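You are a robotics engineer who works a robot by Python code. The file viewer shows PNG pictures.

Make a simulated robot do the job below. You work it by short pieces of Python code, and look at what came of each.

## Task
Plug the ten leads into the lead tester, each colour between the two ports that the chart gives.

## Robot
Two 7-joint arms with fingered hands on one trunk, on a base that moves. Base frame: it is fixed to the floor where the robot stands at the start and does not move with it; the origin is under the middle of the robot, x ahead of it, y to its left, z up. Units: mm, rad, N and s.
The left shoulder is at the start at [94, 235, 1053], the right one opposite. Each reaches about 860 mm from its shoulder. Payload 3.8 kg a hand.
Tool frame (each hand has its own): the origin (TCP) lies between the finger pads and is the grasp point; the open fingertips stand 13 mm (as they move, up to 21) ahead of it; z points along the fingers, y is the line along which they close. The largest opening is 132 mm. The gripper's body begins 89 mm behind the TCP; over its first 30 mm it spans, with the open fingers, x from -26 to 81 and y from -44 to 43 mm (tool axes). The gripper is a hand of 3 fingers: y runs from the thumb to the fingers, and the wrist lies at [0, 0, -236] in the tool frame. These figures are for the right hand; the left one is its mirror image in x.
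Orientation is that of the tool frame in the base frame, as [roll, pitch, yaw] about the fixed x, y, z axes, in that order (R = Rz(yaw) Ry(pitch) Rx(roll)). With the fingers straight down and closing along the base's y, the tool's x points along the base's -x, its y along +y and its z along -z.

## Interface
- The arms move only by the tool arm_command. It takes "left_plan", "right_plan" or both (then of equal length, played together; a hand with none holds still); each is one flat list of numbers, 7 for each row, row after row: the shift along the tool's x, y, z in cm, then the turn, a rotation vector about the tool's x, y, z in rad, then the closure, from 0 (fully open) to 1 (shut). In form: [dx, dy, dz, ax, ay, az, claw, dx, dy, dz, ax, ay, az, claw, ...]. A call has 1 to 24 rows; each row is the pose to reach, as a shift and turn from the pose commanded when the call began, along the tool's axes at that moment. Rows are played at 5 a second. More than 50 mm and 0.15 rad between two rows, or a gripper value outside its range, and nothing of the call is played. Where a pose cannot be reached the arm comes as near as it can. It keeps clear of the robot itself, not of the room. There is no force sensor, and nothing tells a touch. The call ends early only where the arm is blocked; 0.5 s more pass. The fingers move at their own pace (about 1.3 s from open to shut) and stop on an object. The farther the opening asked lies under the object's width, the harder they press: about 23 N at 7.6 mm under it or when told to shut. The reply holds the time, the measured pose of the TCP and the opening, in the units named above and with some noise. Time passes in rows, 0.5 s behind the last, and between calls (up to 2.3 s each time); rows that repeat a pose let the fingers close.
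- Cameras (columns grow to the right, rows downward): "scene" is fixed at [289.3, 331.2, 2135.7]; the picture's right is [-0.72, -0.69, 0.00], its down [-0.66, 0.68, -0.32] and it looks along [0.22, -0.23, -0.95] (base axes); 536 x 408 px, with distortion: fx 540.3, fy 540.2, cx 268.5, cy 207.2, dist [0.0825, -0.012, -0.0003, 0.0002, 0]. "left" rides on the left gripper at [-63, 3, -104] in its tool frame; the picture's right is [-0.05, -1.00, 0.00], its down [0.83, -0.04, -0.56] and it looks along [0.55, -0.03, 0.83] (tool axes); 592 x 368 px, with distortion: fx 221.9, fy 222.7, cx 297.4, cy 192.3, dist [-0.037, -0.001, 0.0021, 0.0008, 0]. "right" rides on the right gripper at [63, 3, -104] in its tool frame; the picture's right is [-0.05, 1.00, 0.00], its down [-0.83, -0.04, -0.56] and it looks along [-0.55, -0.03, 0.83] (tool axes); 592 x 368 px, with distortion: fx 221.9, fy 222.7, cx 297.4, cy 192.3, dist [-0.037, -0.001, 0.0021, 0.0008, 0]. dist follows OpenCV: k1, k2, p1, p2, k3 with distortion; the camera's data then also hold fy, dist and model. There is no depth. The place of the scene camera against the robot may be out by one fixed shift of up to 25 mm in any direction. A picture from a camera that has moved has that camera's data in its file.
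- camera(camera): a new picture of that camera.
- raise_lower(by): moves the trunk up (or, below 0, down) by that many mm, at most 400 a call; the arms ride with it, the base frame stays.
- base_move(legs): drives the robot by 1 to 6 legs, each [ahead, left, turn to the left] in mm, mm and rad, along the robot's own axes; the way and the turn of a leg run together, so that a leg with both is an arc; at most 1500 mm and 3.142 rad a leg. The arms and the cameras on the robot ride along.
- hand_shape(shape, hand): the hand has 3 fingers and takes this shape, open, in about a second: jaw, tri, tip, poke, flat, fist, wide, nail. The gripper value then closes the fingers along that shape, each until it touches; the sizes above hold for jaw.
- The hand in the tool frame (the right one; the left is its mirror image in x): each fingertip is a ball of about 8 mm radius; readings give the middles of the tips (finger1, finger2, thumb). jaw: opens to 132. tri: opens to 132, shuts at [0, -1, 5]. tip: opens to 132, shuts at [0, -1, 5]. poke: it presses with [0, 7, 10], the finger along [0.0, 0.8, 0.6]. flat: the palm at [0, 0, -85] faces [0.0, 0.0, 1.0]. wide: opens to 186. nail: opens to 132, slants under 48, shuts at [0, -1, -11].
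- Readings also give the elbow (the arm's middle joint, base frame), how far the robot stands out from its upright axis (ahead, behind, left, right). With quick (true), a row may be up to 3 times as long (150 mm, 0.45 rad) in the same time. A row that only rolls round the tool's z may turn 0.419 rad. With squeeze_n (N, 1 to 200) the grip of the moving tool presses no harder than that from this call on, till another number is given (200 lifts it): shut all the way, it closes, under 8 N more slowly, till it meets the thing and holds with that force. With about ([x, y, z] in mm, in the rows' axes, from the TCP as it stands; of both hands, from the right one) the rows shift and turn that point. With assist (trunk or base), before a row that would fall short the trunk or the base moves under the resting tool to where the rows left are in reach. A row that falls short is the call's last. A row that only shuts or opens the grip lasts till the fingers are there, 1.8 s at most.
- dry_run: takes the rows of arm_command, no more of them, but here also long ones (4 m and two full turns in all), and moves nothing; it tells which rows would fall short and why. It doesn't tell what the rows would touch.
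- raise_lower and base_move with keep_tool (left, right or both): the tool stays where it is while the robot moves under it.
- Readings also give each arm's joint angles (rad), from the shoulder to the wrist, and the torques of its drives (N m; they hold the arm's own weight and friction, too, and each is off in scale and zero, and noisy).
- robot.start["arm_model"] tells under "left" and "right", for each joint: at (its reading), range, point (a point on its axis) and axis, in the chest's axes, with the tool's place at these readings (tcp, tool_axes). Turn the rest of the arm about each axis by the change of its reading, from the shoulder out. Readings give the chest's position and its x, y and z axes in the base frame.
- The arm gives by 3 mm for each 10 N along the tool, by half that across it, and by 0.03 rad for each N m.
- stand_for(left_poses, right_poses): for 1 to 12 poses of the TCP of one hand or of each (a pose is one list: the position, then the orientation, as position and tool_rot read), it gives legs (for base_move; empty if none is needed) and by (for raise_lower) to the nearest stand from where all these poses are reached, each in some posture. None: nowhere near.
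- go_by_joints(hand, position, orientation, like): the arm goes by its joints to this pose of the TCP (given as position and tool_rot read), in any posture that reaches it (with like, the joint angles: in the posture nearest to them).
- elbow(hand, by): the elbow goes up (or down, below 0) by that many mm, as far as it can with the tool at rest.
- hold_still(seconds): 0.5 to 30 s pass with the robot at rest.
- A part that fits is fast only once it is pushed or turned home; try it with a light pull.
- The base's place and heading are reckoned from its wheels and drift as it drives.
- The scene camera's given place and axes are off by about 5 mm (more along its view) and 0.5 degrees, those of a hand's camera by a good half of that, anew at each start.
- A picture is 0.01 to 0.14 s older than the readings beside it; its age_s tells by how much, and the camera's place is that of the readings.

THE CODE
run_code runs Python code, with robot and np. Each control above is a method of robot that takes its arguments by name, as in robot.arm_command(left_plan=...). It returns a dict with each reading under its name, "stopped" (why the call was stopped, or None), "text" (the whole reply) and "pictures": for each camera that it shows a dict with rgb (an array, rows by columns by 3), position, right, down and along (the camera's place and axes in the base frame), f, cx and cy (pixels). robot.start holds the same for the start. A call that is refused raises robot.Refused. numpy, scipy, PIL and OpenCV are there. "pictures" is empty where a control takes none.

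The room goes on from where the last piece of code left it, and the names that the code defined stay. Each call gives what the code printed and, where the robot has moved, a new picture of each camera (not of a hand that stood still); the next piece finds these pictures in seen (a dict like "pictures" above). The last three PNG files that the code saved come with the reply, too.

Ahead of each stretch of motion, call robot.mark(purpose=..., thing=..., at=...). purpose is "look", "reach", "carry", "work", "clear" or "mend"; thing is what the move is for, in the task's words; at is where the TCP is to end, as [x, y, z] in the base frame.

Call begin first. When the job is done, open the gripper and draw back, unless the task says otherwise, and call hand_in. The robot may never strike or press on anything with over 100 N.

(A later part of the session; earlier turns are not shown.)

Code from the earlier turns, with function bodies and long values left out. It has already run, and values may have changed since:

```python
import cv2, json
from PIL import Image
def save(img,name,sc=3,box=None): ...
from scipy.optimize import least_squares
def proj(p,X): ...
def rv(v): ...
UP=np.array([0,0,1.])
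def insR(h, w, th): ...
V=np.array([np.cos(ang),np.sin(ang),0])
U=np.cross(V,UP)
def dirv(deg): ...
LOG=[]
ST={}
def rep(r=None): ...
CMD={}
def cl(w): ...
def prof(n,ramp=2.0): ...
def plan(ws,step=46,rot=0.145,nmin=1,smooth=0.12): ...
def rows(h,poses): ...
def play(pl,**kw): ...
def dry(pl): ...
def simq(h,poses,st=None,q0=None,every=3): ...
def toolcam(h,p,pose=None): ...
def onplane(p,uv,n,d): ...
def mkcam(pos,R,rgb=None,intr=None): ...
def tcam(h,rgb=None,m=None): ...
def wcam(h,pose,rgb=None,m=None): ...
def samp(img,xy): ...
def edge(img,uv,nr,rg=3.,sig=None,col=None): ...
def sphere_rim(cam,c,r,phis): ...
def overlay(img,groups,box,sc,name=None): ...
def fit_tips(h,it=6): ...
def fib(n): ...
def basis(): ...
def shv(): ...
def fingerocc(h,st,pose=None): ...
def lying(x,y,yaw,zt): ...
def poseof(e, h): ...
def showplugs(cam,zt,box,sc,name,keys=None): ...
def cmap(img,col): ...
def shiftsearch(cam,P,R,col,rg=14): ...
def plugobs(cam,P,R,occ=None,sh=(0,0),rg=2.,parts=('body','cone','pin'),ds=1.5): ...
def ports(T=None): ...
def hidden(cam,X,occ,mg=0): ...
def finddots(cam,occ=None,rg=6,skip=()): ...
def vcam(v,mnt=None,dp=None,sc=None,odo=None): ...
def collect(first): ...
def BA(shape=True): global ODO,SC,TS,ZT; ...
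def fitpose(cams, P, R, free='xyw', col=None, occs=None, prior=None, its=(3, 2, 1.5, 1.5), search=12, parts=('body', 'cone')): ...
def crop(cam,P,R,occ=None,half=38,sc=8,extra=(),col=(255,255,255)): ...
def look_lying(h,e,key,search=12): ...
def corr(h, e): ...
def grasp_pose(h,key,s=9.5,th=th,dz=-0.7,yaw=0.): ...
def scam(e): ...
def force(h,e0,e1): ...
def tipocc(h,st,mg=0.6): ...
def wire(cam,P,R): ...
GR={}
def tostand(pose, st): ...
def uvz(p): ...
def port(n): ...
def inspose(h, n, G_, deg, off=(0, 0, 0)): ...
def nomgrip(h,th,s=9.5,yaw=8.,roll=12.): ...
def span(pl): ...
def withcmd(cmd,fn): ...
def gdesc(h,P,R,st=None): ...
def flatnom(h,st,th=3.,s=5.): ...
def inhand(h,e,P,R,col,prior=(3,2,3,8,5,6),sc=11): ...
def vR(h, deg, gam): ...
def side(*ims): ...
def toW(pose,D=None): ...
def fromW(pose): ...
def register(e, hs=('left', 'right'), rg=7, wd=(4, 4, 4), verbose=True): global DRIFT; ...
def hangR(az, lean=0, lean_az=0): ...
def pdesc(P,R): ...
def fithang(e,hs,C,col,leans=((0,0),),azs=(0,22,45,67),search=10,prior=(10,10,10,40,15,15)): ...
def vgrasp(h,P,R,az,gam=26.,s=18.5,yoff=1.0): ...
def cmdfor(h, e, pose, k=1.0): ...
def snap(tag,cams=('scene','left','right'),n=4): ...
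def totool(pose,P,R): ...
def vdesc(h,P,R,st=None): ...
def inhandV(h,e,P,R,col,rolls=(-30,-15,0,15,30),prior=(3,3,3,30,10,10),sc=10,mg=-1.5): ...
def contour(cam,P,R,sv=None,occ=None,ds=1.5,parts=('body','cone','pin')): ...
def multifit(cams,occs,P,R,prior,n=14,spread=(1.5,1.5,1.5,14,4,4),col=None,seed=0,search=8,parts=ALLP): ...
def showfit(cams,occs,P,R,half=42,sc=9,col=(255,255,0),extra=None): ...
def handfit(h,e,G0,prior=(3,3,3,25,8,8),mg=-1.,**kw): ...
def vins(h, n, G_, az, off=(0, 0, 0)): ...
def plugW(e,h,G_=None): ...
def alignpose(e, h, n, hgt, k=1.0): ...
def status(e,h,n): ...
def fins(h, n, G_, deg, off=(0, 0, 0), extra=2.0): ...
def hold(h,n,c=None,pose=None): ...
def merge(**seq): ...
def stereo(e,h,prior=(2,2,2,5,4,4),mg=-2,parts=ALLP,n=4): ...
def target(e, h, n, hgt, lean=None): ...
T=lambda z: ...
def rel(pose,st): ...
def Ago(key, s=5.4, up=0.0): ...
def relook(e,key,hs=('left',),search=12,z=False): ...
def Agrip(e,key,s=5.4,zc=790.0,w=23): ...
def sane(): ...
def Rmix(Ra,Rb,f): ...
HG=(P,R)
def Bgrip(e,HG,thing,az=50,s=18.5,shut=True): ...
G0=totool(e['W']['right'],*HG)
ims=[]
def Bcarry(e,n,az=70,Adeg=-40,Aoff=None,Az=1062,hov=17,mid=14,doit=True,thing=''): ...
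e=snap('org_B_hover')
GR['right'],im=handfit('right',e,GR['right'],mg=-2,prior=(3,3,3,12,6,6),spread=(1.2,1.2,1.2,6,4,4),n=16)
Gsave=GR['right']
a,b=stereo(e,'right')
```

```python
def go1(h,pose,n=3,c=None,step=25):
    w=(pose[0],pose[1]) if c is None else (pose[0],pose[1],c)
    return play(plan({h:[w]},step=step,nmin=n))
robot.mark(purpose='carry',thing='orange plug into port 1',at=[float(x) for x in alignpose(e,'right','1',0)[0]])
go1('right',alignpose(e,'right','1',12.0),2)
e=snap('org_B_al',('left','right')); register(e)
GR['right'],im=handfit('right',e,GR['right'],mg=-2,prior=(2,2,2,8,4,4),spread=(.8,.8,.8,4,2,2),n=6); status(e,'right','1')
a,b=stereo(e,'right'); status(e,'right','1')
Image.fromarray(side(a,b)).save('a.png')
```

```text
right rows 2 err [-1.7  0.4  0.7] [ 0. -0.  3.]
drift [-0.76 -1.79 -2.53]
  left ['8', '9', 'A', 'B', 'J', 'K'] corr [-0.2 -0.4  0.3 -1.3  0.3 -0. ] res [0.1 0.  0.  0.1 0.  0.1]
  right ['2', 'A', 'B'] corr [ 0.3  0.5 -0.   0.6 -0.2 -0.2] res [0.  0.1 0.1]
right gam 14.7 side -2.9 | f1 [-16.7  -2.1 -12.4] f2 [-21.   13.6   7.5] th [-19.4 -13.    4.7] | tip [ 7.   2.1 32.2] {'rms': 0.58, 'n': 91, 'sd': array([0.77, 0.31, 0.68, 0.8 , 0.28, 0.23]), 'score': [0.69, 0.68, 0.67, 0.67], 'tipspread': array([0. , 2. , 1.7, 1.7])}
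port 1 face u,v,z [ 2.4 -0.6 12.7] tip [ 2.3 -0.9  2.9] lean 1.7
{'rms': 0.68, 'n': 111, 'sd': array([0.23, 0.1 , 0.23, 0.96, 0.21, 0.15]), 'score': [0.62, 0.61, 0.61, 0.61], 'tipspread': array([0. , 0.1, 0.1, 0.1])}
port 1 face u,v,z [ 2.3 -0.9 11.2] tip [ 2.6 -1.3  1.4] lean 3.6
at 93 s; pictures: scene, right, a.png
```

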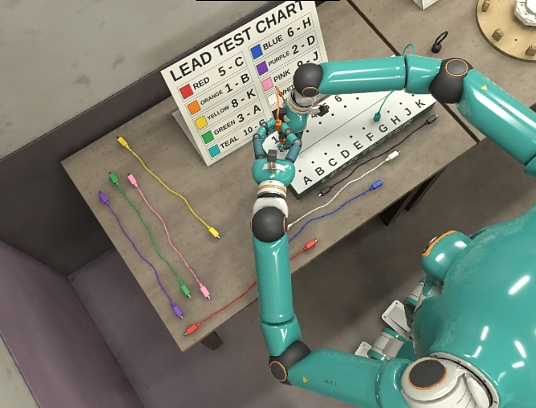

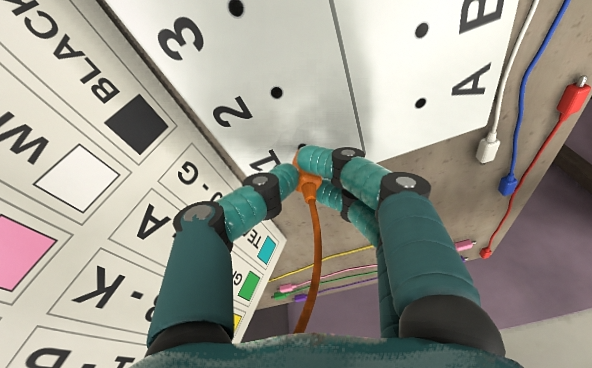

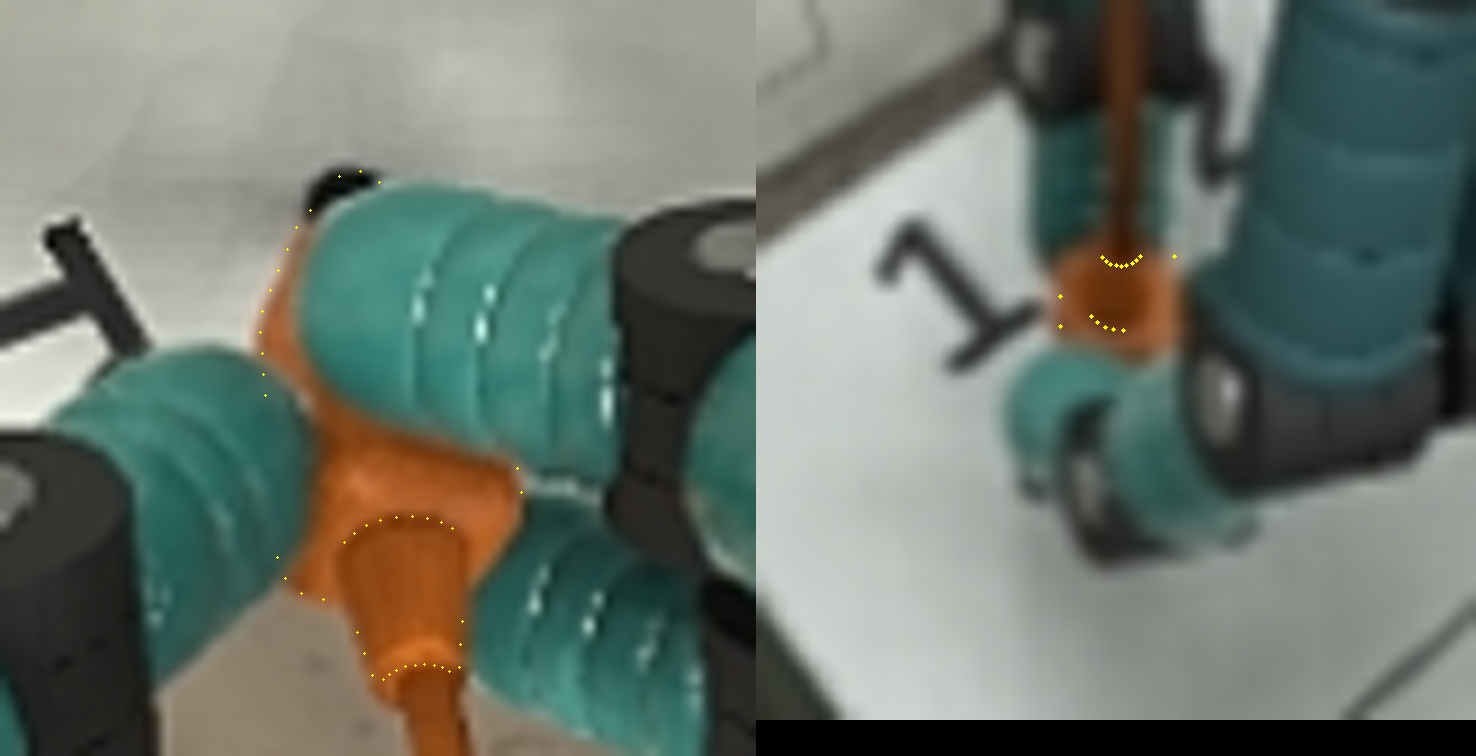

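```python
GR['right']=(Gsave[0]+[-.35,-.1,.65],Gsave[1]); status(e,'right','1')
t=target(e,'right','1',5.0); p0=CMD['right'][0]
pl={'right':[(np.r_[t[0][:2],p0[2]],t[1],1.0),(np.r_[t[0][:2],(p0[2]+t[0][2])/2],t[1],1.0),(t[0],t[1],1.0)]}
e0=e; play(pl)
e=snap('org_B_in',('left','right')); register(e); print('force',force('right',e0,e).round(1)); status(e,'right','1')
Gn,im=handfit('right',e,GR['right'],mg=-2,prior=(2,2,2,8,4,4),spread=(.8,.8,.8,4,2,2),n=6,parts=('body','cone','rims'))
Image.fromarray(im).save('a.png')
```

```text
port 1 face u,v,z [ 1.7  0.2 12. ] tip [1.6 0.2 2.2] lean 0.3
right rows 3 err [-2.3  1.1  2.5] [-2. -3.  1.]
drift [-1.07 -2.27 -3.09]
  left ['8', '9', 'A', 'B', 'J', 'K'] corr [-0.  -0.1  0.4 -1.6  0.3 -0.1] res [0.  0.  0.1 0.1 0.  0. ]
  right ['2', 'A', 'B'] corr [ 0.   0.1 -0.2  0.2 -0.1 -0.3] res [0.  0.1 0.1]
force [-0.9 -1.4  3.7]
port 1 face u,v,z [0.7 0.7 7.2] tip [ 0.7  0.7 -2.6] lean 0.2
right gam 16.8 side -1.9 | f1 [-15.7  -1.9 -12.2] f2 [-20.8  13.9   7.4] th [-19.2 -12.7   4.8] | tip [ 8.   2.4 31.4] {'rms': 0.5, 'n': 83, 'sd': array([0.75, 0.31, 0.72, 0.83, 0.38, 0.21]), 'score': [0.76, 0.76, 0.76, 0.75], 'tipspread': array([0. , 0.1, 0.3, 0.3])}
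at 94 s; pictures: scene, right, a.png
```

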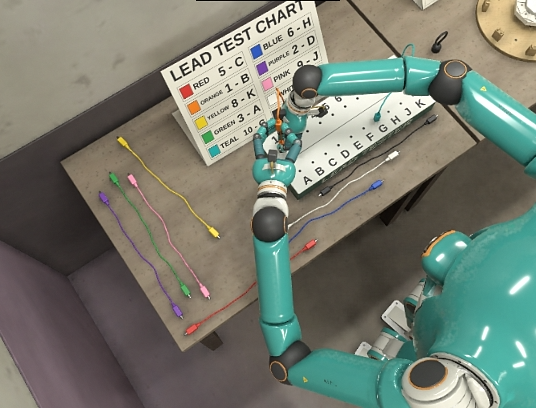

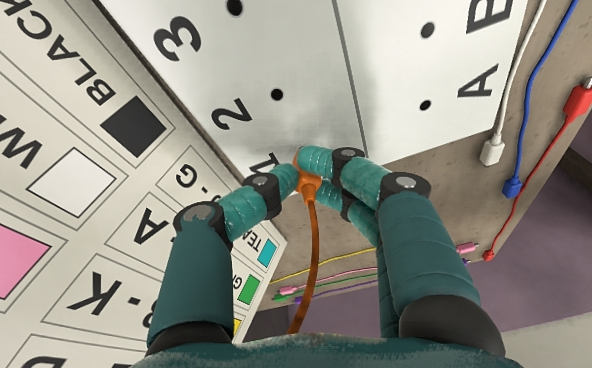

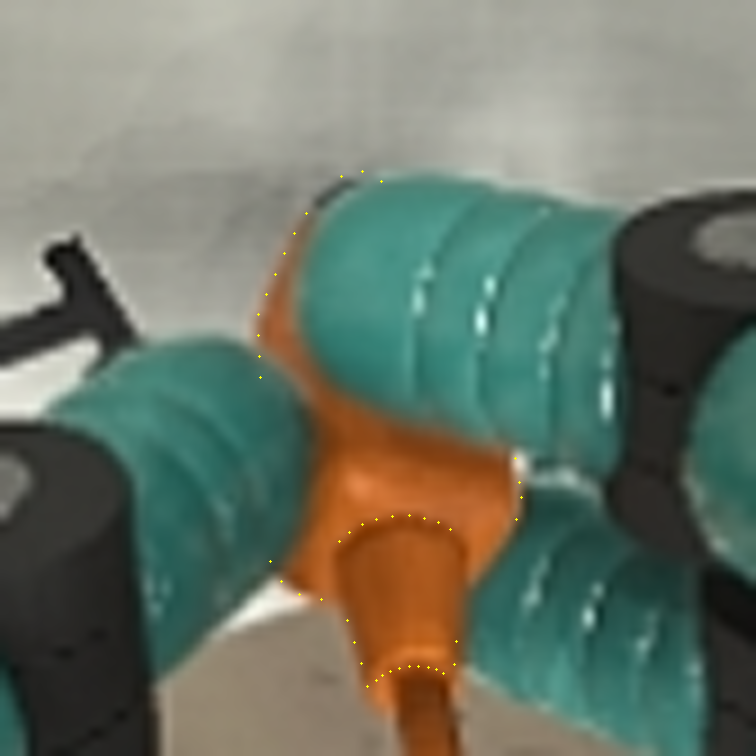

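```python
t=target(e,'right','1',-2.5); p0=CMD['right'][0]; print(t[0]-p0)
pl={'right':[(p0+(t[0]-p0)*[1,1,f],t[1],1.0) for f in (.35,.7,1)]}
robot.mark(purpose='work',thing='orange plug in port 1',at=[float(x) for x in t[0]])
play(pl)
e=snap('org_B_press',('left','right')); register(e); print('force',force('right',e0,e).round(1)); status(e,'right','1')
Gn,im=handfit('right',e,GR['right'],mg=-2,prior=(2,2,2,8,4,4),spread=(.8,.8,.8,4,2,2),n=6,parts=('body','cone','rims'))
Gold=GR['right']; GR['right']=Gn; status(e,'right','1')
Image.fromarray(im).save('a.png')
```

```text
[-0.55  0.82 -9.68]
right rows 3 err [-1.2  1.1  6.1] [ 0. -2.  1.]
drift [-1.15 -2.47 -3.18]
  left ['8', '9', 'A', 'B', 'J', 'K'] corr [-0.3 -0.1  0.5 -1.8  0.9 -0.8] res [0.1 0.  0.1 0.  0.1 0.1]
  right ['2', 'A', 'B'] corr [ 0.3  0.1 -1.  -0.1 -1.3  0.5] res [0.1 0.1 0.1]
force [-2.6 -4.1  9.3]
port 1 face u,v,z [0.4 0.6 0.1] tip [ 0.3  0.5 -9.7] lean 0.3
right gam 18.1 side -2.3 | f1 [-14.6  -1.7 -12.2] f2 [-20.2  13.7   7.5] th [-18.7 -12.1   4. ] | tip [ 8.2  2.3 30.3] {'rms': 0.54, 'n': 83, 'sd': array([0.67, 0.28, 0.7 , 0.83, 0.36, 0.22]), 'score': [0.75, 0.75, 0.75, 0.74], 'tipspread': array([0. , 0.3, 0.1, 0.2])}
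port 1 face u,v,z [ 2.1 -0.6  2.2] tip [ 2.5 -1.1 -7.6] lean 3.9
at 95 s; pictures: scene, right, a.png
```

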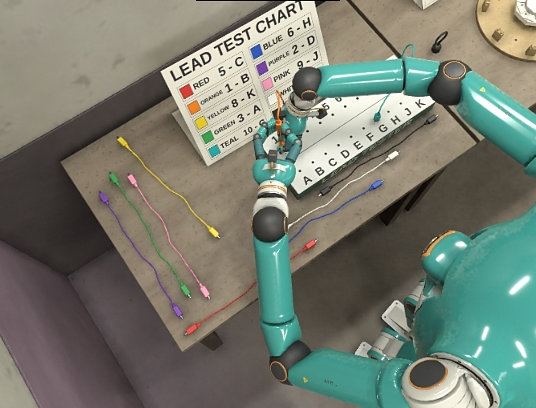

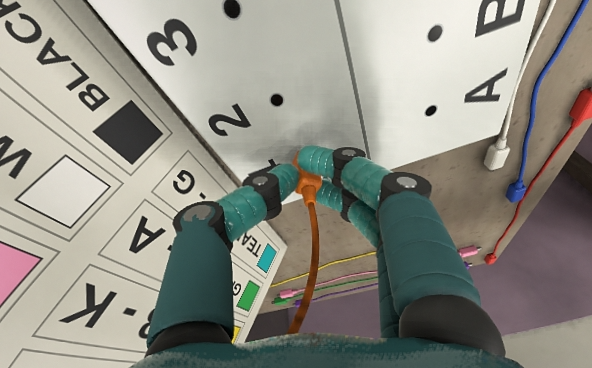

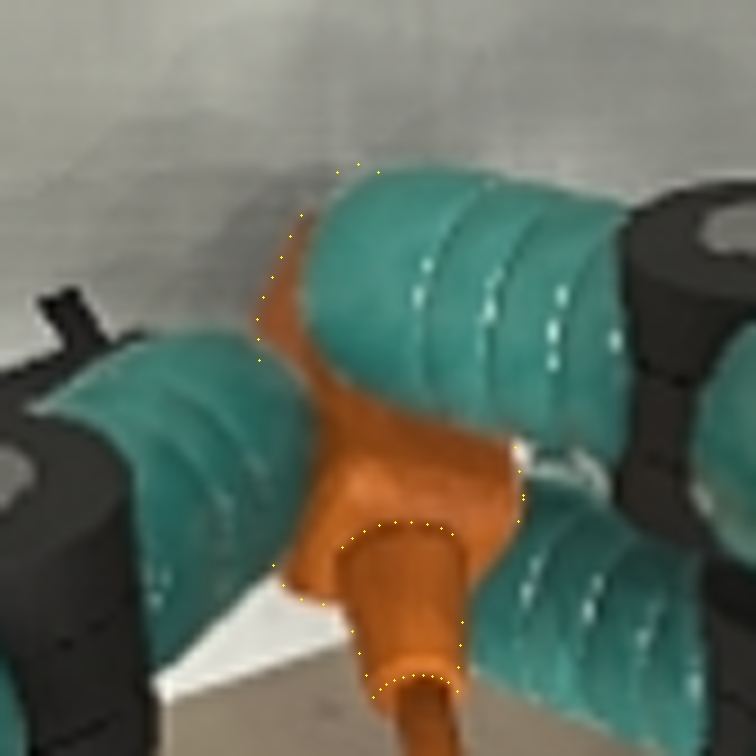

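```python
def seatfit(e,n,R0,hs,hg=(0,1.5,3),mg=-2,holder=None,sl=.5,sa=2.5,verbose=True):
    # plug standing in port n: height, roll, small lean and play are fitted
    cams=[e['cam'][h] for h in hs]; sv=shv(); parts=('body','cone','rims')
    oc=lambda k,m:[(e['W'][k][0]+e['W'][k][1]@c,r+m) for c,r in tipocc(k,e['st'])]
    occs=[sum([oc(k,mg if k==h else 0) for k in e['W']],[]) for h in hs]
    Rup=rv(np.cross(R0[:,0],-UP))@R0
    def ap(x):
        R=rv(np.radians([x[3],x[4],0]))@rv([0,0,np.radians(x[5])])@Rup; return port(n)+[x[0],x[1],0]-R[:,0]*x[2],R
    out=[]
    for h0 in hg:
        x=np.array([0,0,h0,0,0,0.])
        for rg in (3,2,1.5,1.5):
            P,R=ap(x); ob=[plugobs(c,P,R,o,(0,0),rg,parts,1.) for c,o in zip(cams,occs)]
            def f(x):
                Pn,Rn=ap(x); rr=np.concatenate([((proj(c,(o[0]@sv)@Rn.T+Pn)-o[1])*o[2]).sum(1)*o[3]/.5 for c,o in zip(cams,ob) if o is not None])
                rr=np.sign(rr)*np.sqrt(np.log1p(rr**2))*.5
                return np.r_[rr,x[:2]/sl,x[3:5]/sa,x[5]/15]
            s=least_squares(f,x); x=s.x
        out.append((np.mean(s.fun**2),x,np.sqrt(np.diag(np.linalg.pinv(s.jac.T@s.jac)))[2]))
    out.sort(key=lambda o:o[0]); x=out[0][1]; P,R=ap(x)
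    if verbose: print('seat',n,hs,'height %.1f +-%.1f'%(x[2],out[0][2]),'others',[round(o[1][2],1) for o in out[1:]],'play',np.round([x[0]*U[0]+x[1]*U[1],x[0]*V[0]+x[1]*V[1]],1),'lean',x[3:5].round(1),'roll',x[5].round(1))
    return P,R,side(*[showfit([c],[o],P,R,half=36,sc=9) for c,o in zip(cams,occs)])
P,R,im=seatfit(e,'1',plugW(e,'right')[1],('right',))
P,R,im=seatfit(e,'1',plugW(e,'right')[1],('right','left'))
Image.fromarray(im).save('a.png')
```

```text
seat 1 ('right',) height 0.6 +-0.7 others [np.float64(0.6), np.float64(1.7)] play [0.3 0.3] lean [-1.6  2.5] roll 0.5
seat 1 ('right', 'left') height 0.4 +-0.4 others [np.float64(0.4), np.float64(1.0)] play [0.2 0.2] lean [-1.5  2.9] roll 0.3
at 95 s; pictures: a.png
```

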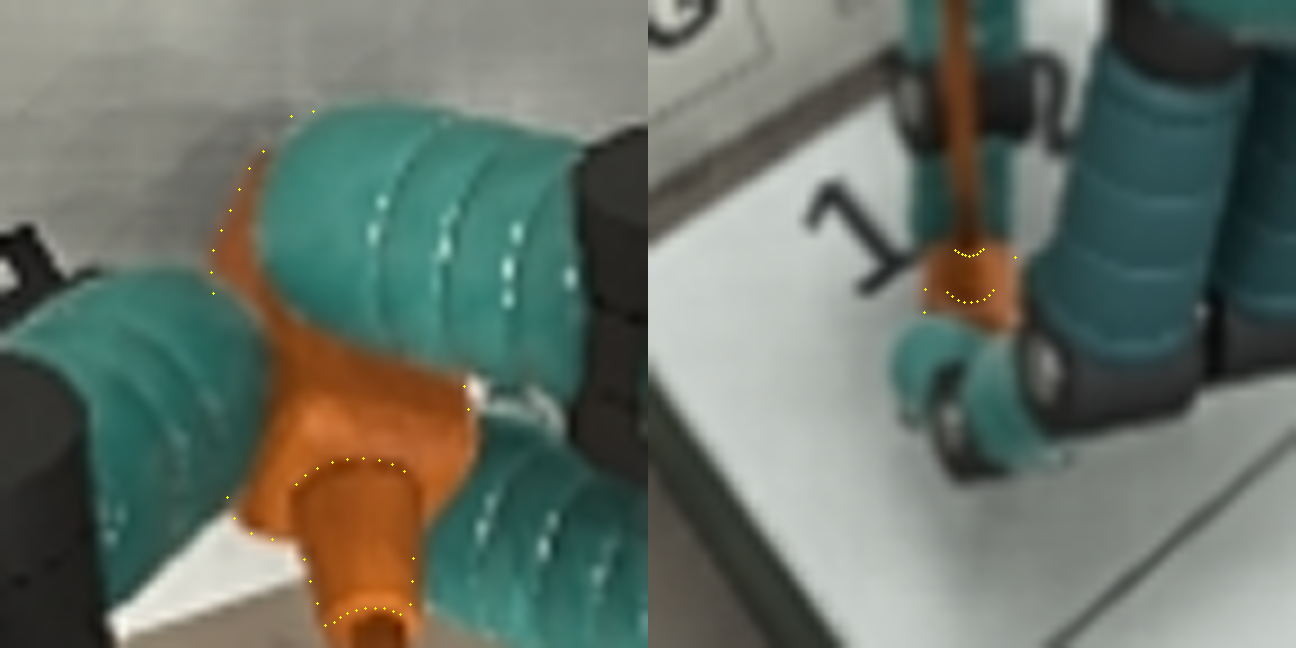

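```python
GR['right']=totool(e['W']['right'],P,R); Rseat=R
p0,Rc=CMD['right']; ep=e
pl={'right':[(p0+[0,0,-2.2],Rc,1.),(p0+[0,0,-2.2],Rc,1.),(p0+[0,0,4],Rc,1.),(p0+[0,0,9.5],Rc,1.)]}
play(pl)
e=snap('org_B_pull',('left','right')); register(e,verbose=False); print('force',force('right',e0,e).round(1)); status(e,'right','1')
P,R,im=seatfit(e,'1',Rseat,('right','left'))
Image.fromarray(im).save('a.png')
```

```text
right rows 4 err [-1.7  0.1 -2.7] [-5. -1.  1.]
force [-2.1 -2.7 -2.1]
port 1 face u,v,z [0.3 0.  1.8] tip [ 0.7 -0.4 -8. ] lean 3.6
seat 1 ('right', 'left') height 0.6 +-0.4 others [np.float64(0.6), np.float64(0.6)] play [0.1 0.3] lean [-0.8  1.8] roll -0.9
at 97 s; pictures: scene, a.png
```

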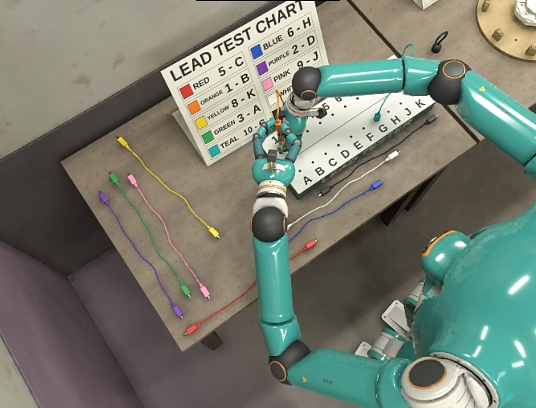

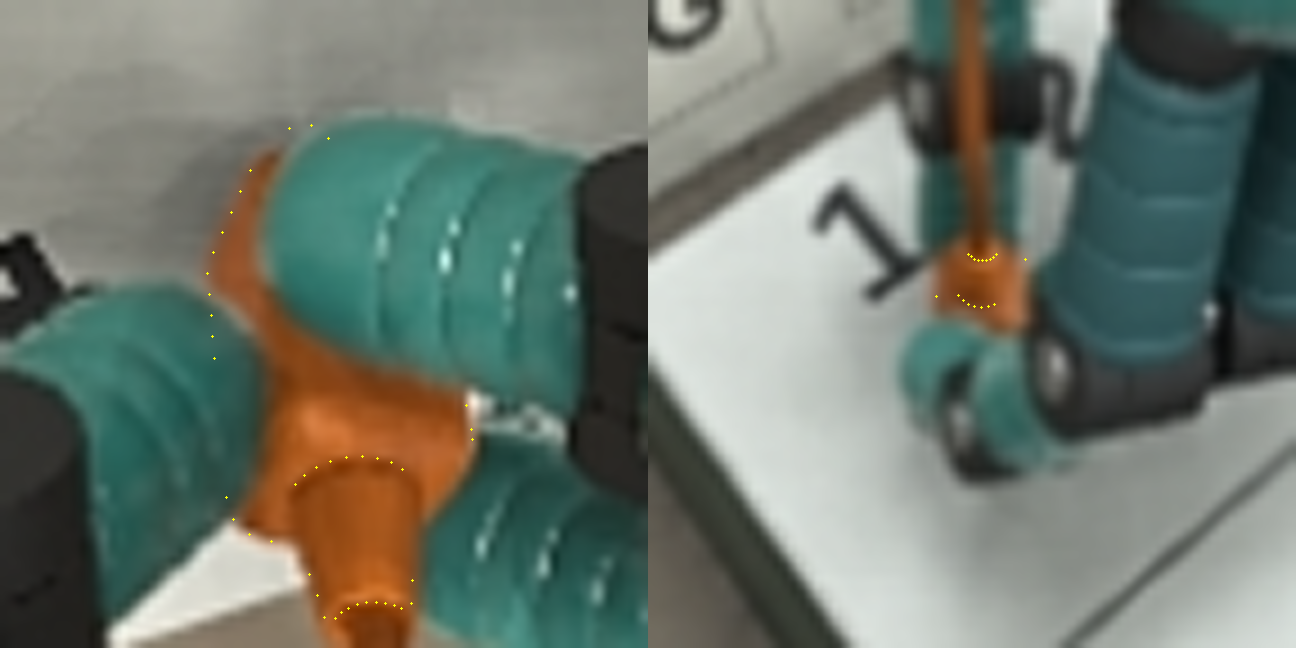

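```python
p0,Rc=CMD['right']
play({'right':[(p0+[0,0,2.5],Rc,1.)]})
e=snap('org_B_pull2',('left','right')); register(e,verbose=False); print('force',force('right',e0,e).round(1)); status(e,'right','1')
P,R,im=seatfit(e,'1',Rseat,('right','left'))
Image.fromarray(im).save('a.png')
```

```text
right rows 1 err [ 0.3 -0.8 -3.4] [-5. -1.  1.]
force [-3.9 -2.7 -5.3]
port 1 face u,v,z [0.4 0.3 3.4] tip [ 0.8 -0.2 -6.4] lean 3.6
seat 1 ('right', 'left') height 1.7 +-0.4 others [np.float64(1.8), np.float64(1.7)] play [0.2 0.3] lean [-0.4  2.5] roll -0.7
at 97 s; pictures: scene, a.png
```

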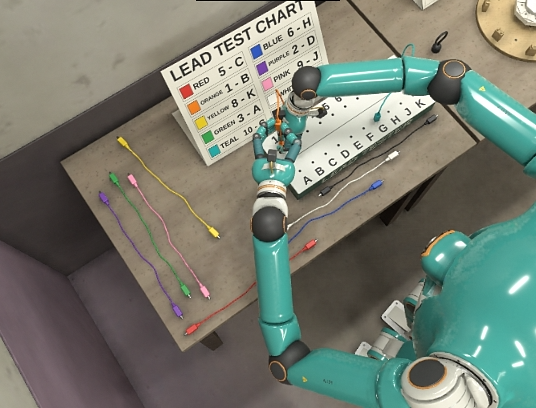

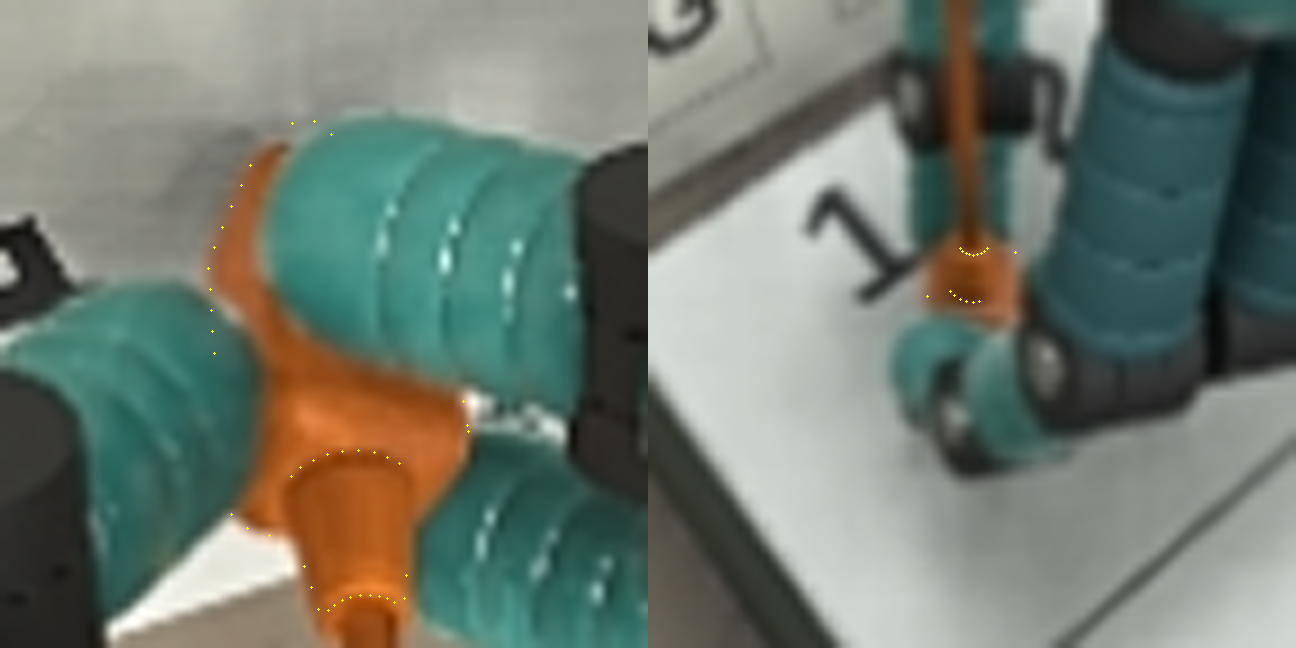

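```python
r=robot.camera(camera='right'); print([k for k in r.keys()])
p0,Rc=CMD['right']
play({'right':[(p0+[0,0,-3.5],Rc,1.)]})
e=snap('org_B_relax',('left','right')); register(e,verbose=False); print('force',force('right',e0,e).round(1)); status(e,'right','1')
P,R,im=seatfit(e,'1',Rseat,('right','left'))
for x in LOG:
    if 'right' in x.get('W',{}) and x['tag'].startswith('org_B') : print(x['tag'],'cmd z %.1f'%x['cmd']['right'][0][2],'z %.1f'%x['W']['right'][0][2],force('right',e0,x).round(1),x['st']['right_width'],x['st']['right_fingertips'])
print([x['tag'] for x in LOG])
```

```text
['stopped', 'text', 'taken', 'pictures']
right rows 1 err [ 0.4 -0.9 -0.1] [-4. -2.  3.]
force [-4.  -3.7  0.6]
port 1 face u,v,z [0.3 0.3 3.8] tip [ 0.7 -0.1 -6. ] lean 3.4
seat 1 ('right', 'left') height 2.3 +-0.4 others [np.float64(2.3), np.float64(0.3)] play [0.2 0.3] lean [-0.4  2.4] roll -0.6
org_B_pre cmd z 876.4 z 875.4 [ 0.6 -0.5  5.6] 34.6 [[12.1, 24.9, 4.5], [-12.5, 25.2, 4.7], [0.1, -26.0, 4.2]]
org_B_pre2 cmd z 876.4 z 875.4 [ 0.6 -0.5  5.6] 34.6 [[12.1, 24.9, 4.5], [-12.5, 25.2, 4.7], [0.1, -26.0, 4.2]]
org_B_grip cmd z 875.5 z 874.9 [0.6 1.1 3. ] 8.5 [[12.2, 10.8, 4.4], [-12.2, 12.6, 5.9], [-0.4, -11.7, 4.0]]
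org_B_hover cmd z 868.7 z 869.9 [ 0.7  0.9 -0.5] 7.2 [[12.1, 6.3, 3.6], [-12.5, 13.3, 6.0], [0.0, -10.2, 3.1]]
org_B_al cmd z 865.0 z 865.6 [0. 0. 0.] 6.5 [[12.1, 6.3, 3.6], [-12.5, 13.3, 6.0], [0.0, -10.2, 3.1]]
org_B_in cmd z 858.0 z 860.8 [-0.9 -1.4  3.7] 6.6 [[12.1, 6.3, 3.6], [-12.5, 13.3, 6.0], [0.0, -10.2, 3.1]]
org_B_press cmd z 848.3 z 853.7 [-2.6 -4.1  9.3] 7.0 [[12.1, 6.3, 3.6], [-12.5, 13.3, 6.0], [0.1, -9.3, 2.5]]
org_B_pull cmd z 857.8 z 855.0 [-2.1 -2.7 -2.1] 6.6 [[11.4, 6.4, 4.1], [-12.5, 13.3, 6.0], [-1.1, -10.5, 2.5]]
org_B_pull2 cmd z 860.3 z 856.7 [-3.9 -2.7 -5.3] 6.2 [[11.4, 6.4, 4.1], [-12.5, 13.3, 6.0], [-1.1, -10.5, 2.5]]
org_B_relax cmd z 856.8 z 857.0 [-4.  -3.7  0.6] 6.3 [[11.4, 6.4, 4.1], [-12.5, 13.3, 6.0], [-1.1, -10.5, 2.5]]
['start', 'raised', 'stand1', 'leftwait', 'teal_pre_R', 'teal_at_R', 'teal_grip_R', 'teal_drag', 'teal_pre_L', 'teal_at_L', 'teal_grip_L', 'teal_mid', 'teal_down', 'nail24', 'teal_at_L2', 'teal_grip_L2', 'teal_lift1', 'teal_hang', 'teal_hang2', 'teal_preV', 'teal_gripV', 'teal_stand2', 'teal_hover10', 'teal_in10a', 'teal_in10b', 'teal_pull10', 'teal_pull10b', 'teal_hoverG', 'teal_inG', 'teal_inG2', 'teal_pullG', 'org_pre', 'org_grip', 'org_hang', 'org_B_pre', 'org_B_pre2', 'org_B_grip', 'org_B_hover', 'org_B_al', 'org_B_in', 'org_B_press', 'org_B_pull', 'org_B_pull2', 'org_B_relax']
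at 98 s; pictures: scene
```

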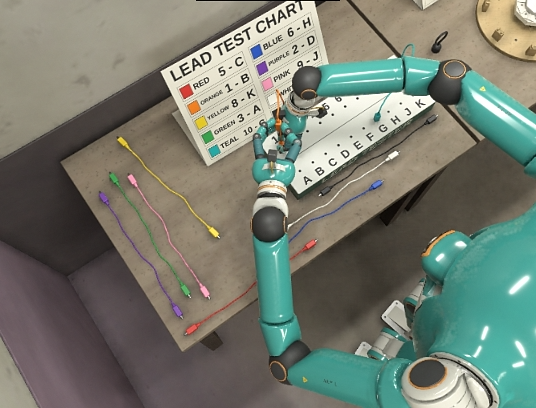

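```python
L={x['tag']:x for x in LOG}
for h,tags,n in (('right',['teal_hover10','teal_in10a','teal_in10b','teal_pull10','teal_pull10b'],'10'),('left',['teal_hoverG','teal_inG','teal_inG2','teal_pullG'],'G')):
    for t in tags:
        x=L[t]
        if 'W' not in x or h not in x['W']: print(t,'no W'); continue
        print(t,'cmd z %.1f'%x['cmd'][h][0][2],'z %.1f'%x['W'][h][0][2],'read z',x['st'][h+'_position'][2],force(h,L[tags[0]],x).round(1),x['st'][h+'_width'])
# teal plugs as they stand now
x=L['org_pre']
for n in ('10','G'):
    best=None
    for az in (0,22,45,67):
        P,R,im=seatfit(x,n,hangR(az),('right',),hg=(0,2))
x=L['teal_hoverG']
for az in (0,22,45,67): P,R,im=seatfit(x,'10',hangR(az),('right','left'),hg=(0,2))
```

```text
teal_hover10 cmd z 872.7 z 872.8 read z 872.5 [0. 0. 0.] 6.3
teal_in10a cmd z 857.4 z 859.3 read z 858.4 [ 0.2 -0.3  2. ] 6.3
teal_in10b cmd z 845.9 z 851.2 read z 851.1 [-2.1 -2.5  8.7] 6.6
teal_pull10 cmd z 853.4 z 852.3 read z 852.9 [-1.3 -1.9 -0.1] 6.5
teal_pull10b cmd z 856.4 z 852.8 read z 852.7 [-2.  -1.6 -4.4] 6.3
teal_hoverG cmd z 867.7 z 866.2 read z 866.8 [0. 0. 0.] 11.6
teal_inG cmd z 846.6 z 852.0 read z 852.7 [0.9 1.3 8.5] 11.5
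teal_inG2 cmd z 841.1 z 847.7 read z 847.8 [-0.5  2.7 10.9] 12.1
teal_pullG cmd z 852.6 z 849.1 read z 848.5 [ 0.1  0.  -7.6] 12.1
seat 10 ('right',) height 0.5 +-0.6 others [np.float64(0.5)] play [ 0.1 -0.2] lean [3.1 0. ] roll 4.5
seat 10 ('right',) height 0.4 +-0.6 others [np.float64(0.4)] play [ 0.1 -0.1] lean [3.2 0.1] roll -16.4
seat 10 ('right',) height 1.2 +-0.8 others [np.float64(1.1)] play [ 0.4 -0.2] lean [ 2.  -1.1] roll -5.9
seat 10 ('right',) height 1.4 +-0.8 others [np.float64(-1.3)] play [-0.1  0. ] lean [ 0.6 -0.2] roll -3.9
seat G ('right',) height 0.4 +-0.9 others [np.float64(0.4)] play [ 0.1 -0.1] lean [1.6 2.1] roll -18.5
seat G ('right',) height 1.9 +-1.2 others [np.float64(1.1)] play [-0.  0.] lean [ 0.8 -0.3] roll -18.5
seat G ('right',) height 0.4 +-0.9 others [np.float64(0.4)] play [ 0.1 -0.1] lean [1.8 1.9] roll 22.3
seat G ('right',) height 0.4 +-0.9 others [np.float64(0.4)] play [ 0.1 -0.1] lean [1.7 2. ] roll 2.3
seat 10 ('right', 'left') height 0.3 +-0.2 others [np.float64(0.3)] play [0.3 0.1] lean [ 3.8 -0.1] roll 3.4
seat 10 ('right', 'left') height 0.3 +-0.2 others [np.float64(0.3)] play [0.3 0.1] lean [ 3.8 -0.1] roll -16.7
seat 10 ('right', 'left') height 0.3 +-0.2 others [np.float64(0.3)] play [0.2 0.1] lean [ 4.1 -0.1] roll 32.4
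seat 10 ('right', 'left') height 0.3 +-0.2 others [np.float64(0.3)] play [0.3 0.1] lean [ 3.9 -0.1] roll 24.5
at 98 s; pictures: none, as the robot has not moved
```

```python
def zstep(h,zs,tag,n,Rs=None,dxy=(0,0),cams=('left','right')):
    p0,Rc=CMD[h]; k=len(zs)
    play({h:[(np.r_[p0[:2]+np.array(dxy)*min(1,(i+1)/max(1,k-1)),z],Rc,1.) for i,z in enumerate(zs)]})
    e=snap(tag,cams); register(e,verbose=False)
    print(tag,'cmd z %.1f z %.1f'%(CMD[h][0][2],e['W'][h][0][2]),'force',force(h,e0,e).round(1),'w',ST[h+'_width']); status(e,h,n)
    return e
robot.mark(purpose='work',thing='orange plug in port 1',at=[float(x) for x in CMD['right'][0]+[0,0,9]])
e=zstep('right',[860,863],'org_B_out1','1')
P,R,im=seatfit(e,'1',Rseat,('right','left'),hg=(3,5,7))
Image.fromarray(im).save('a.png')
```

```text
right rows 2 err [-1.4  0.6  0. ] [-2. -4.  1.]
org_B_out1 cmd z 863.0 z 864.8 force [-1.5 -0.9 -1.4] w 6.3
port 1 face u,v,z [-0.6  0.5 11.6] tip [-0.3  0.1  1.8] lean 3.2
seat 1 ('right', 'left') height 7.6 +-0.5 others [np.float64(4.0), np.float64(6.6)] play [ 0.1 -0. ] lean [-0.8 -0.5] roll 17.6
at 99 s; pictures: scene, right, a.png
```

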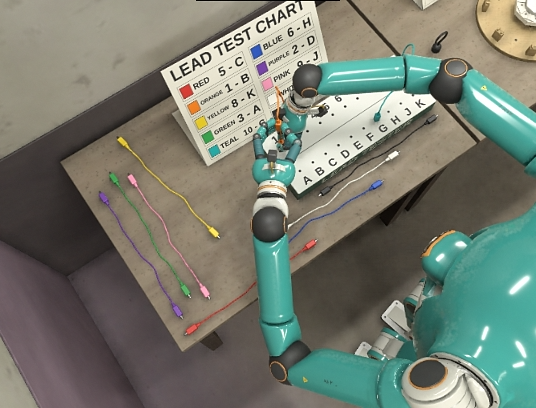

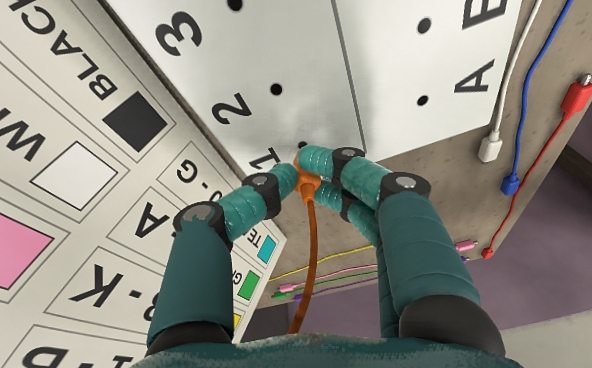

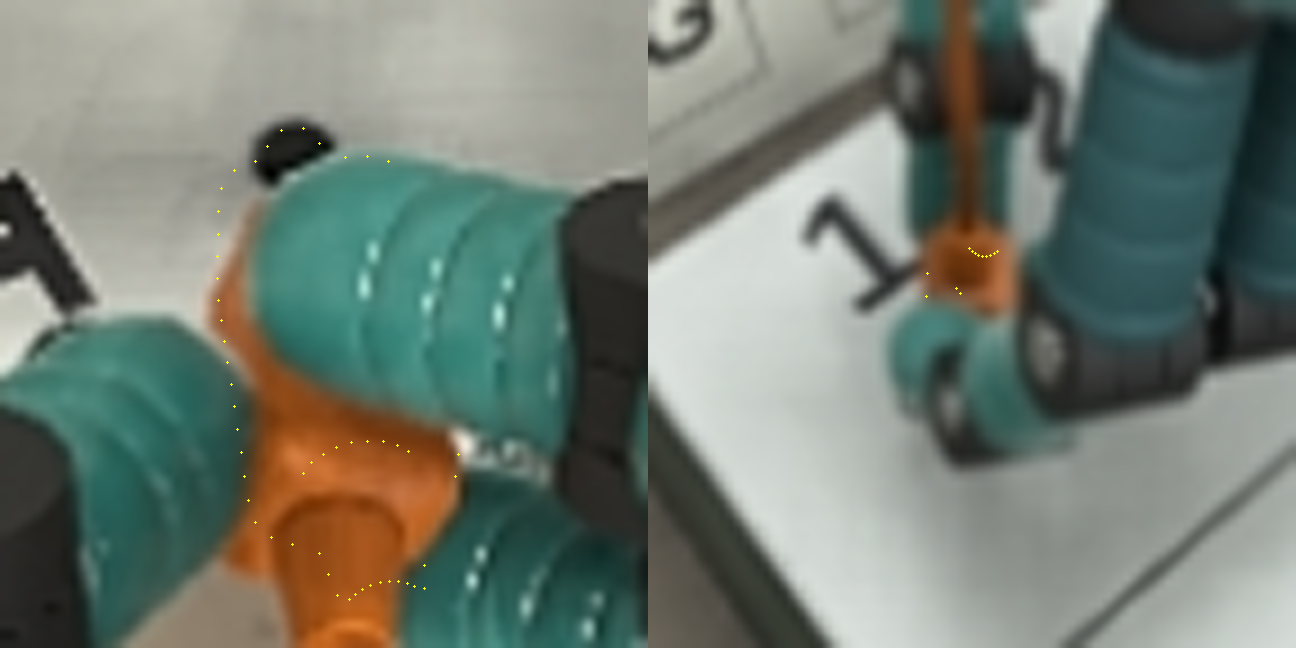

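```python
Gn,im=handfit('right',e,GR['right'],mg=-2,prior=(2,2,2,8,4,4),spread=(.8,.8,.8,4,2,2),n=6,parts=('body','cone','rims'))
Gk=GR['right']; GR['right']=Gn; status(e,'right','1'); GR['right']=Gk
robot.mark(purpose='work',thing='orange plug in port 1',at=[float(x) for x in CMD['right'][0]+[0,0,-11]])
e=zstep('right',[859,854,850,846.3],'org_B_press2','1')
P,R,im=seatfit(e,'1',Rseat,('right','left'))
Image.fromarray(im).save('a.png')
```

```text
right gam 14.0 side 0.1 | f1 [-16.   -1.6 -11.7] f2 [-20.   14.2   7.2] th [-20.6 -12.4   5.8] | tip [ 6.6  3.3 31.9] {'rms': 0.57, 'n': 85, 'sd': array([0.75, 0.27, 0.66, 0.79, 0.38, 0.22]), 'score': [0.7, 0.69, 0.69, 0.69], 'tipspread': array([0. , 0.2, 0.4, 0.4])}
port 1 face u,v,z [-0.1 -0.5 12.3] tip [-0.5 -1.1  2.6] lean 4.6
right rows 4 err [-1.  -0.4  2.2] [-1. -3.  2.]
org_B_press2 cmd z 846.3 z 849.0 force [-1.8 -2.5  4.1] w 8.3
port 1 face u,v,z [ 0.6  0.2 -4.3] tip [  1.   -0.2 -14.1] lean 3.4
seat 1 ('right', 'left') height -1.3 +-0.5 others [np.float64(0.7), np.float64(2.9)] play [ 0.2 -0.1] lean [2.2 1.1] roll 14.0
at 100 s; pictures: scene, right, a.png
```

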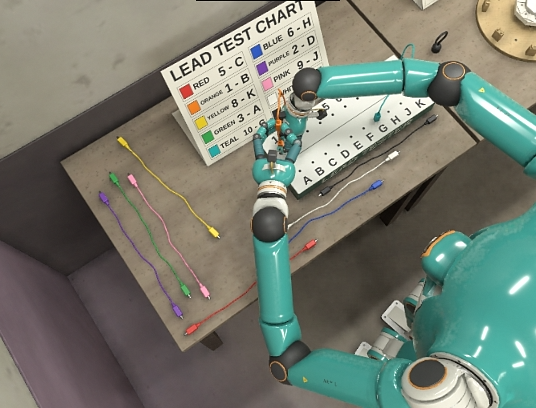

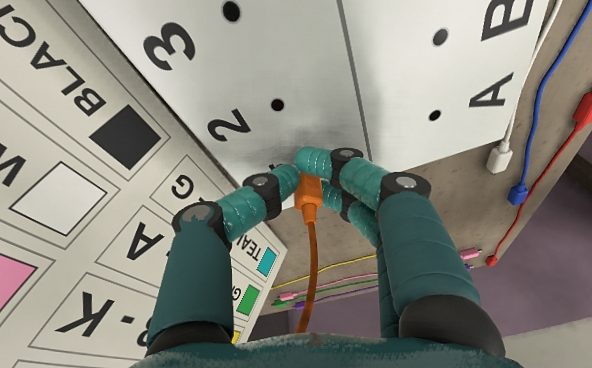

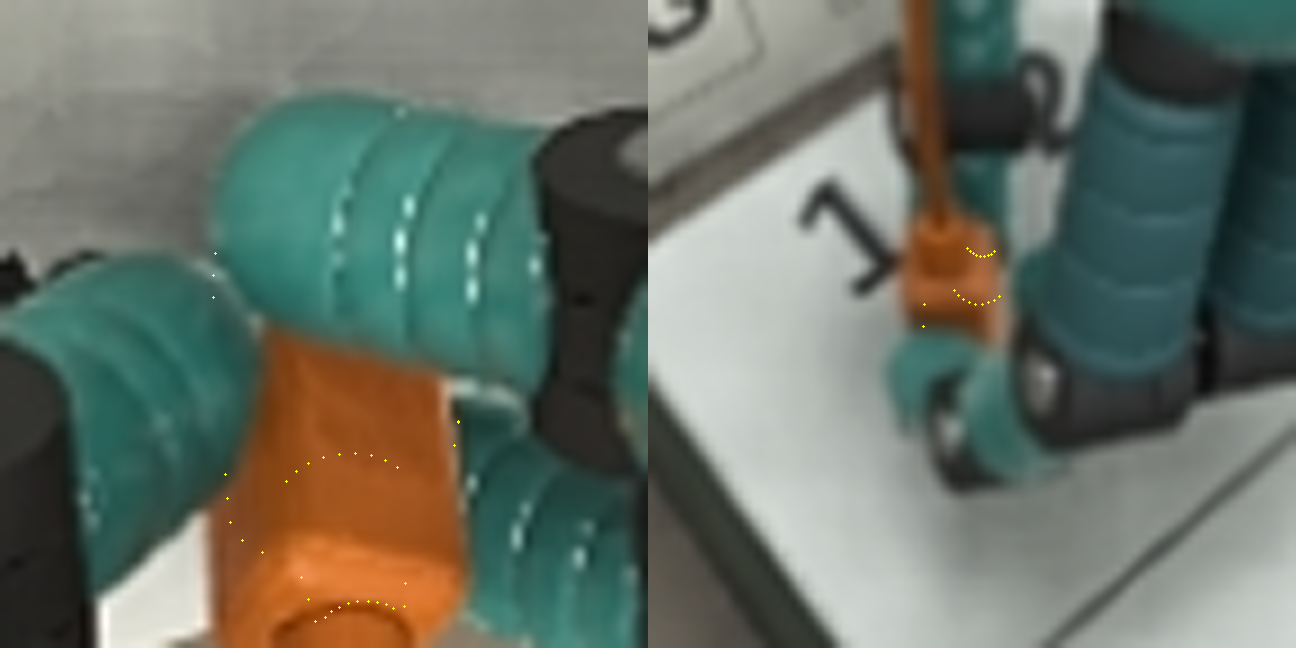

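```python
Pg,Rg=GR['right']; best=[]
for sl in (9,13):
  for rl in (0,-20):
    Gs=(Pg-sl*Rg[:,0],Rg@rv([np.radians(rl),0,0]))
    Gn,im=handfit('right',e,Gs,mg=-2,prior=(4,3,3,15,8,8),spread=(2,1.5,1.5,8,5,5),n=12,parts=('body','cone','rims')); best.append((Gn,im))
    Gk=GR['right']; GR['right']=Gn; status(e,'right','1'); GR['right']=Gk
Image.fromarray(side(*[cv2.resize(b[1],None,fx=.6,fy=.6,interpolation=cv2.INTER_AREA) for b in best])).save('a.png')
save(e['right']['rgb'],'r.png',8,(255,125,365,245)); print(e['st']['right_fingertips'])
```

```text
right gam 22.0 side -0.2 | f1 [ -4.5  -4.7 -12.1] f2 [-10.3  13.4   6.9] th [ -9.1 -12.2   3.2] | tip [ 5.6  3.3 20.4] {'rms': 0.52, 'n': 107, 'sd': array([0.48, 0.31, 0.74, 0.98, 0.42, 0.24]), 'score': [0.78, 0.53, 0.52, 0.52], 'tipspread': array([0. , 6.1, 7.5, 7.1])}
port 1 face u,v,z [ 2.  -0.2  7.8] tip [ 2.9 -1.3 -1.9] lean 8.3
right gam 21.9 side -0.2 | f1 [ -4.4  -4.6 -12.1] f2 [-10.3  13.4   7. ] th [ -9.1 -12.1   3.2] | tip [ 5.6  3.3 20.3] {'rms': 0.52, 'n': 107, 'sd': array([0.48, 0.31, 0.73, 0.93, 0.42, 0.24]), 'score': [0.77, 0.53, 0.52, 0.5], 'tipspread': array([0. , 7.1, 7. , 7.4])}
port 1 face u,v,z [ 2.  -0.2  7.8] tip [ 2.9 -1.3 -1.9] lean 8.2
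right gam 21.9 side -0.2 | f1 [ -4.4  -4.7 -12.1] f2 [-10.3  13.4   6.9] th [ -9.1 -12.2   3.2] | tip [ 5.6  3.3 20.4] {'rms': 0.5, 'n': 107, 'sd': array([0.48, 0.31, 0.73, 0.94, 0.42, 0.24]), 'score': [0.78, 0.77, 0.77, 0.77], 'tipspread': array([0. , 0.1, 0.2, 0.2])}
port 1 face u,v,z [ 2.  -0.3  7.8] tip [ 2.9 -1.3 -1.9] lean 8.3
right gam 21.9 side -0.3 | f1 [ -4.3  -4.5 -12. ] f2 [-10.2  13.5   7.1] th [ -9.  -12.1   3.3] | tip [ 5.7  3.3 20.2] {'rms': 0.51, 'n': 107, 'sd': array([0.48, 0.3 , 0.75, 1.04, 0.42, 0.24]), 'score': [0.76, 0.76, 0.76, 0.76], 'tipspread': array([0. , 0.1, 0.1, 0. ])}
port 1 face u,v,z [ 2.1 -0.3  7.9] tip [ 3.  -1.3 -1.8] lean 8.2
[[12.3, 3.5, 2.3], [-12.5, 13.3, 6.0], [-0.1, -9.1, 2.2]]
at 100 s; pictures: a.png, r.png
```

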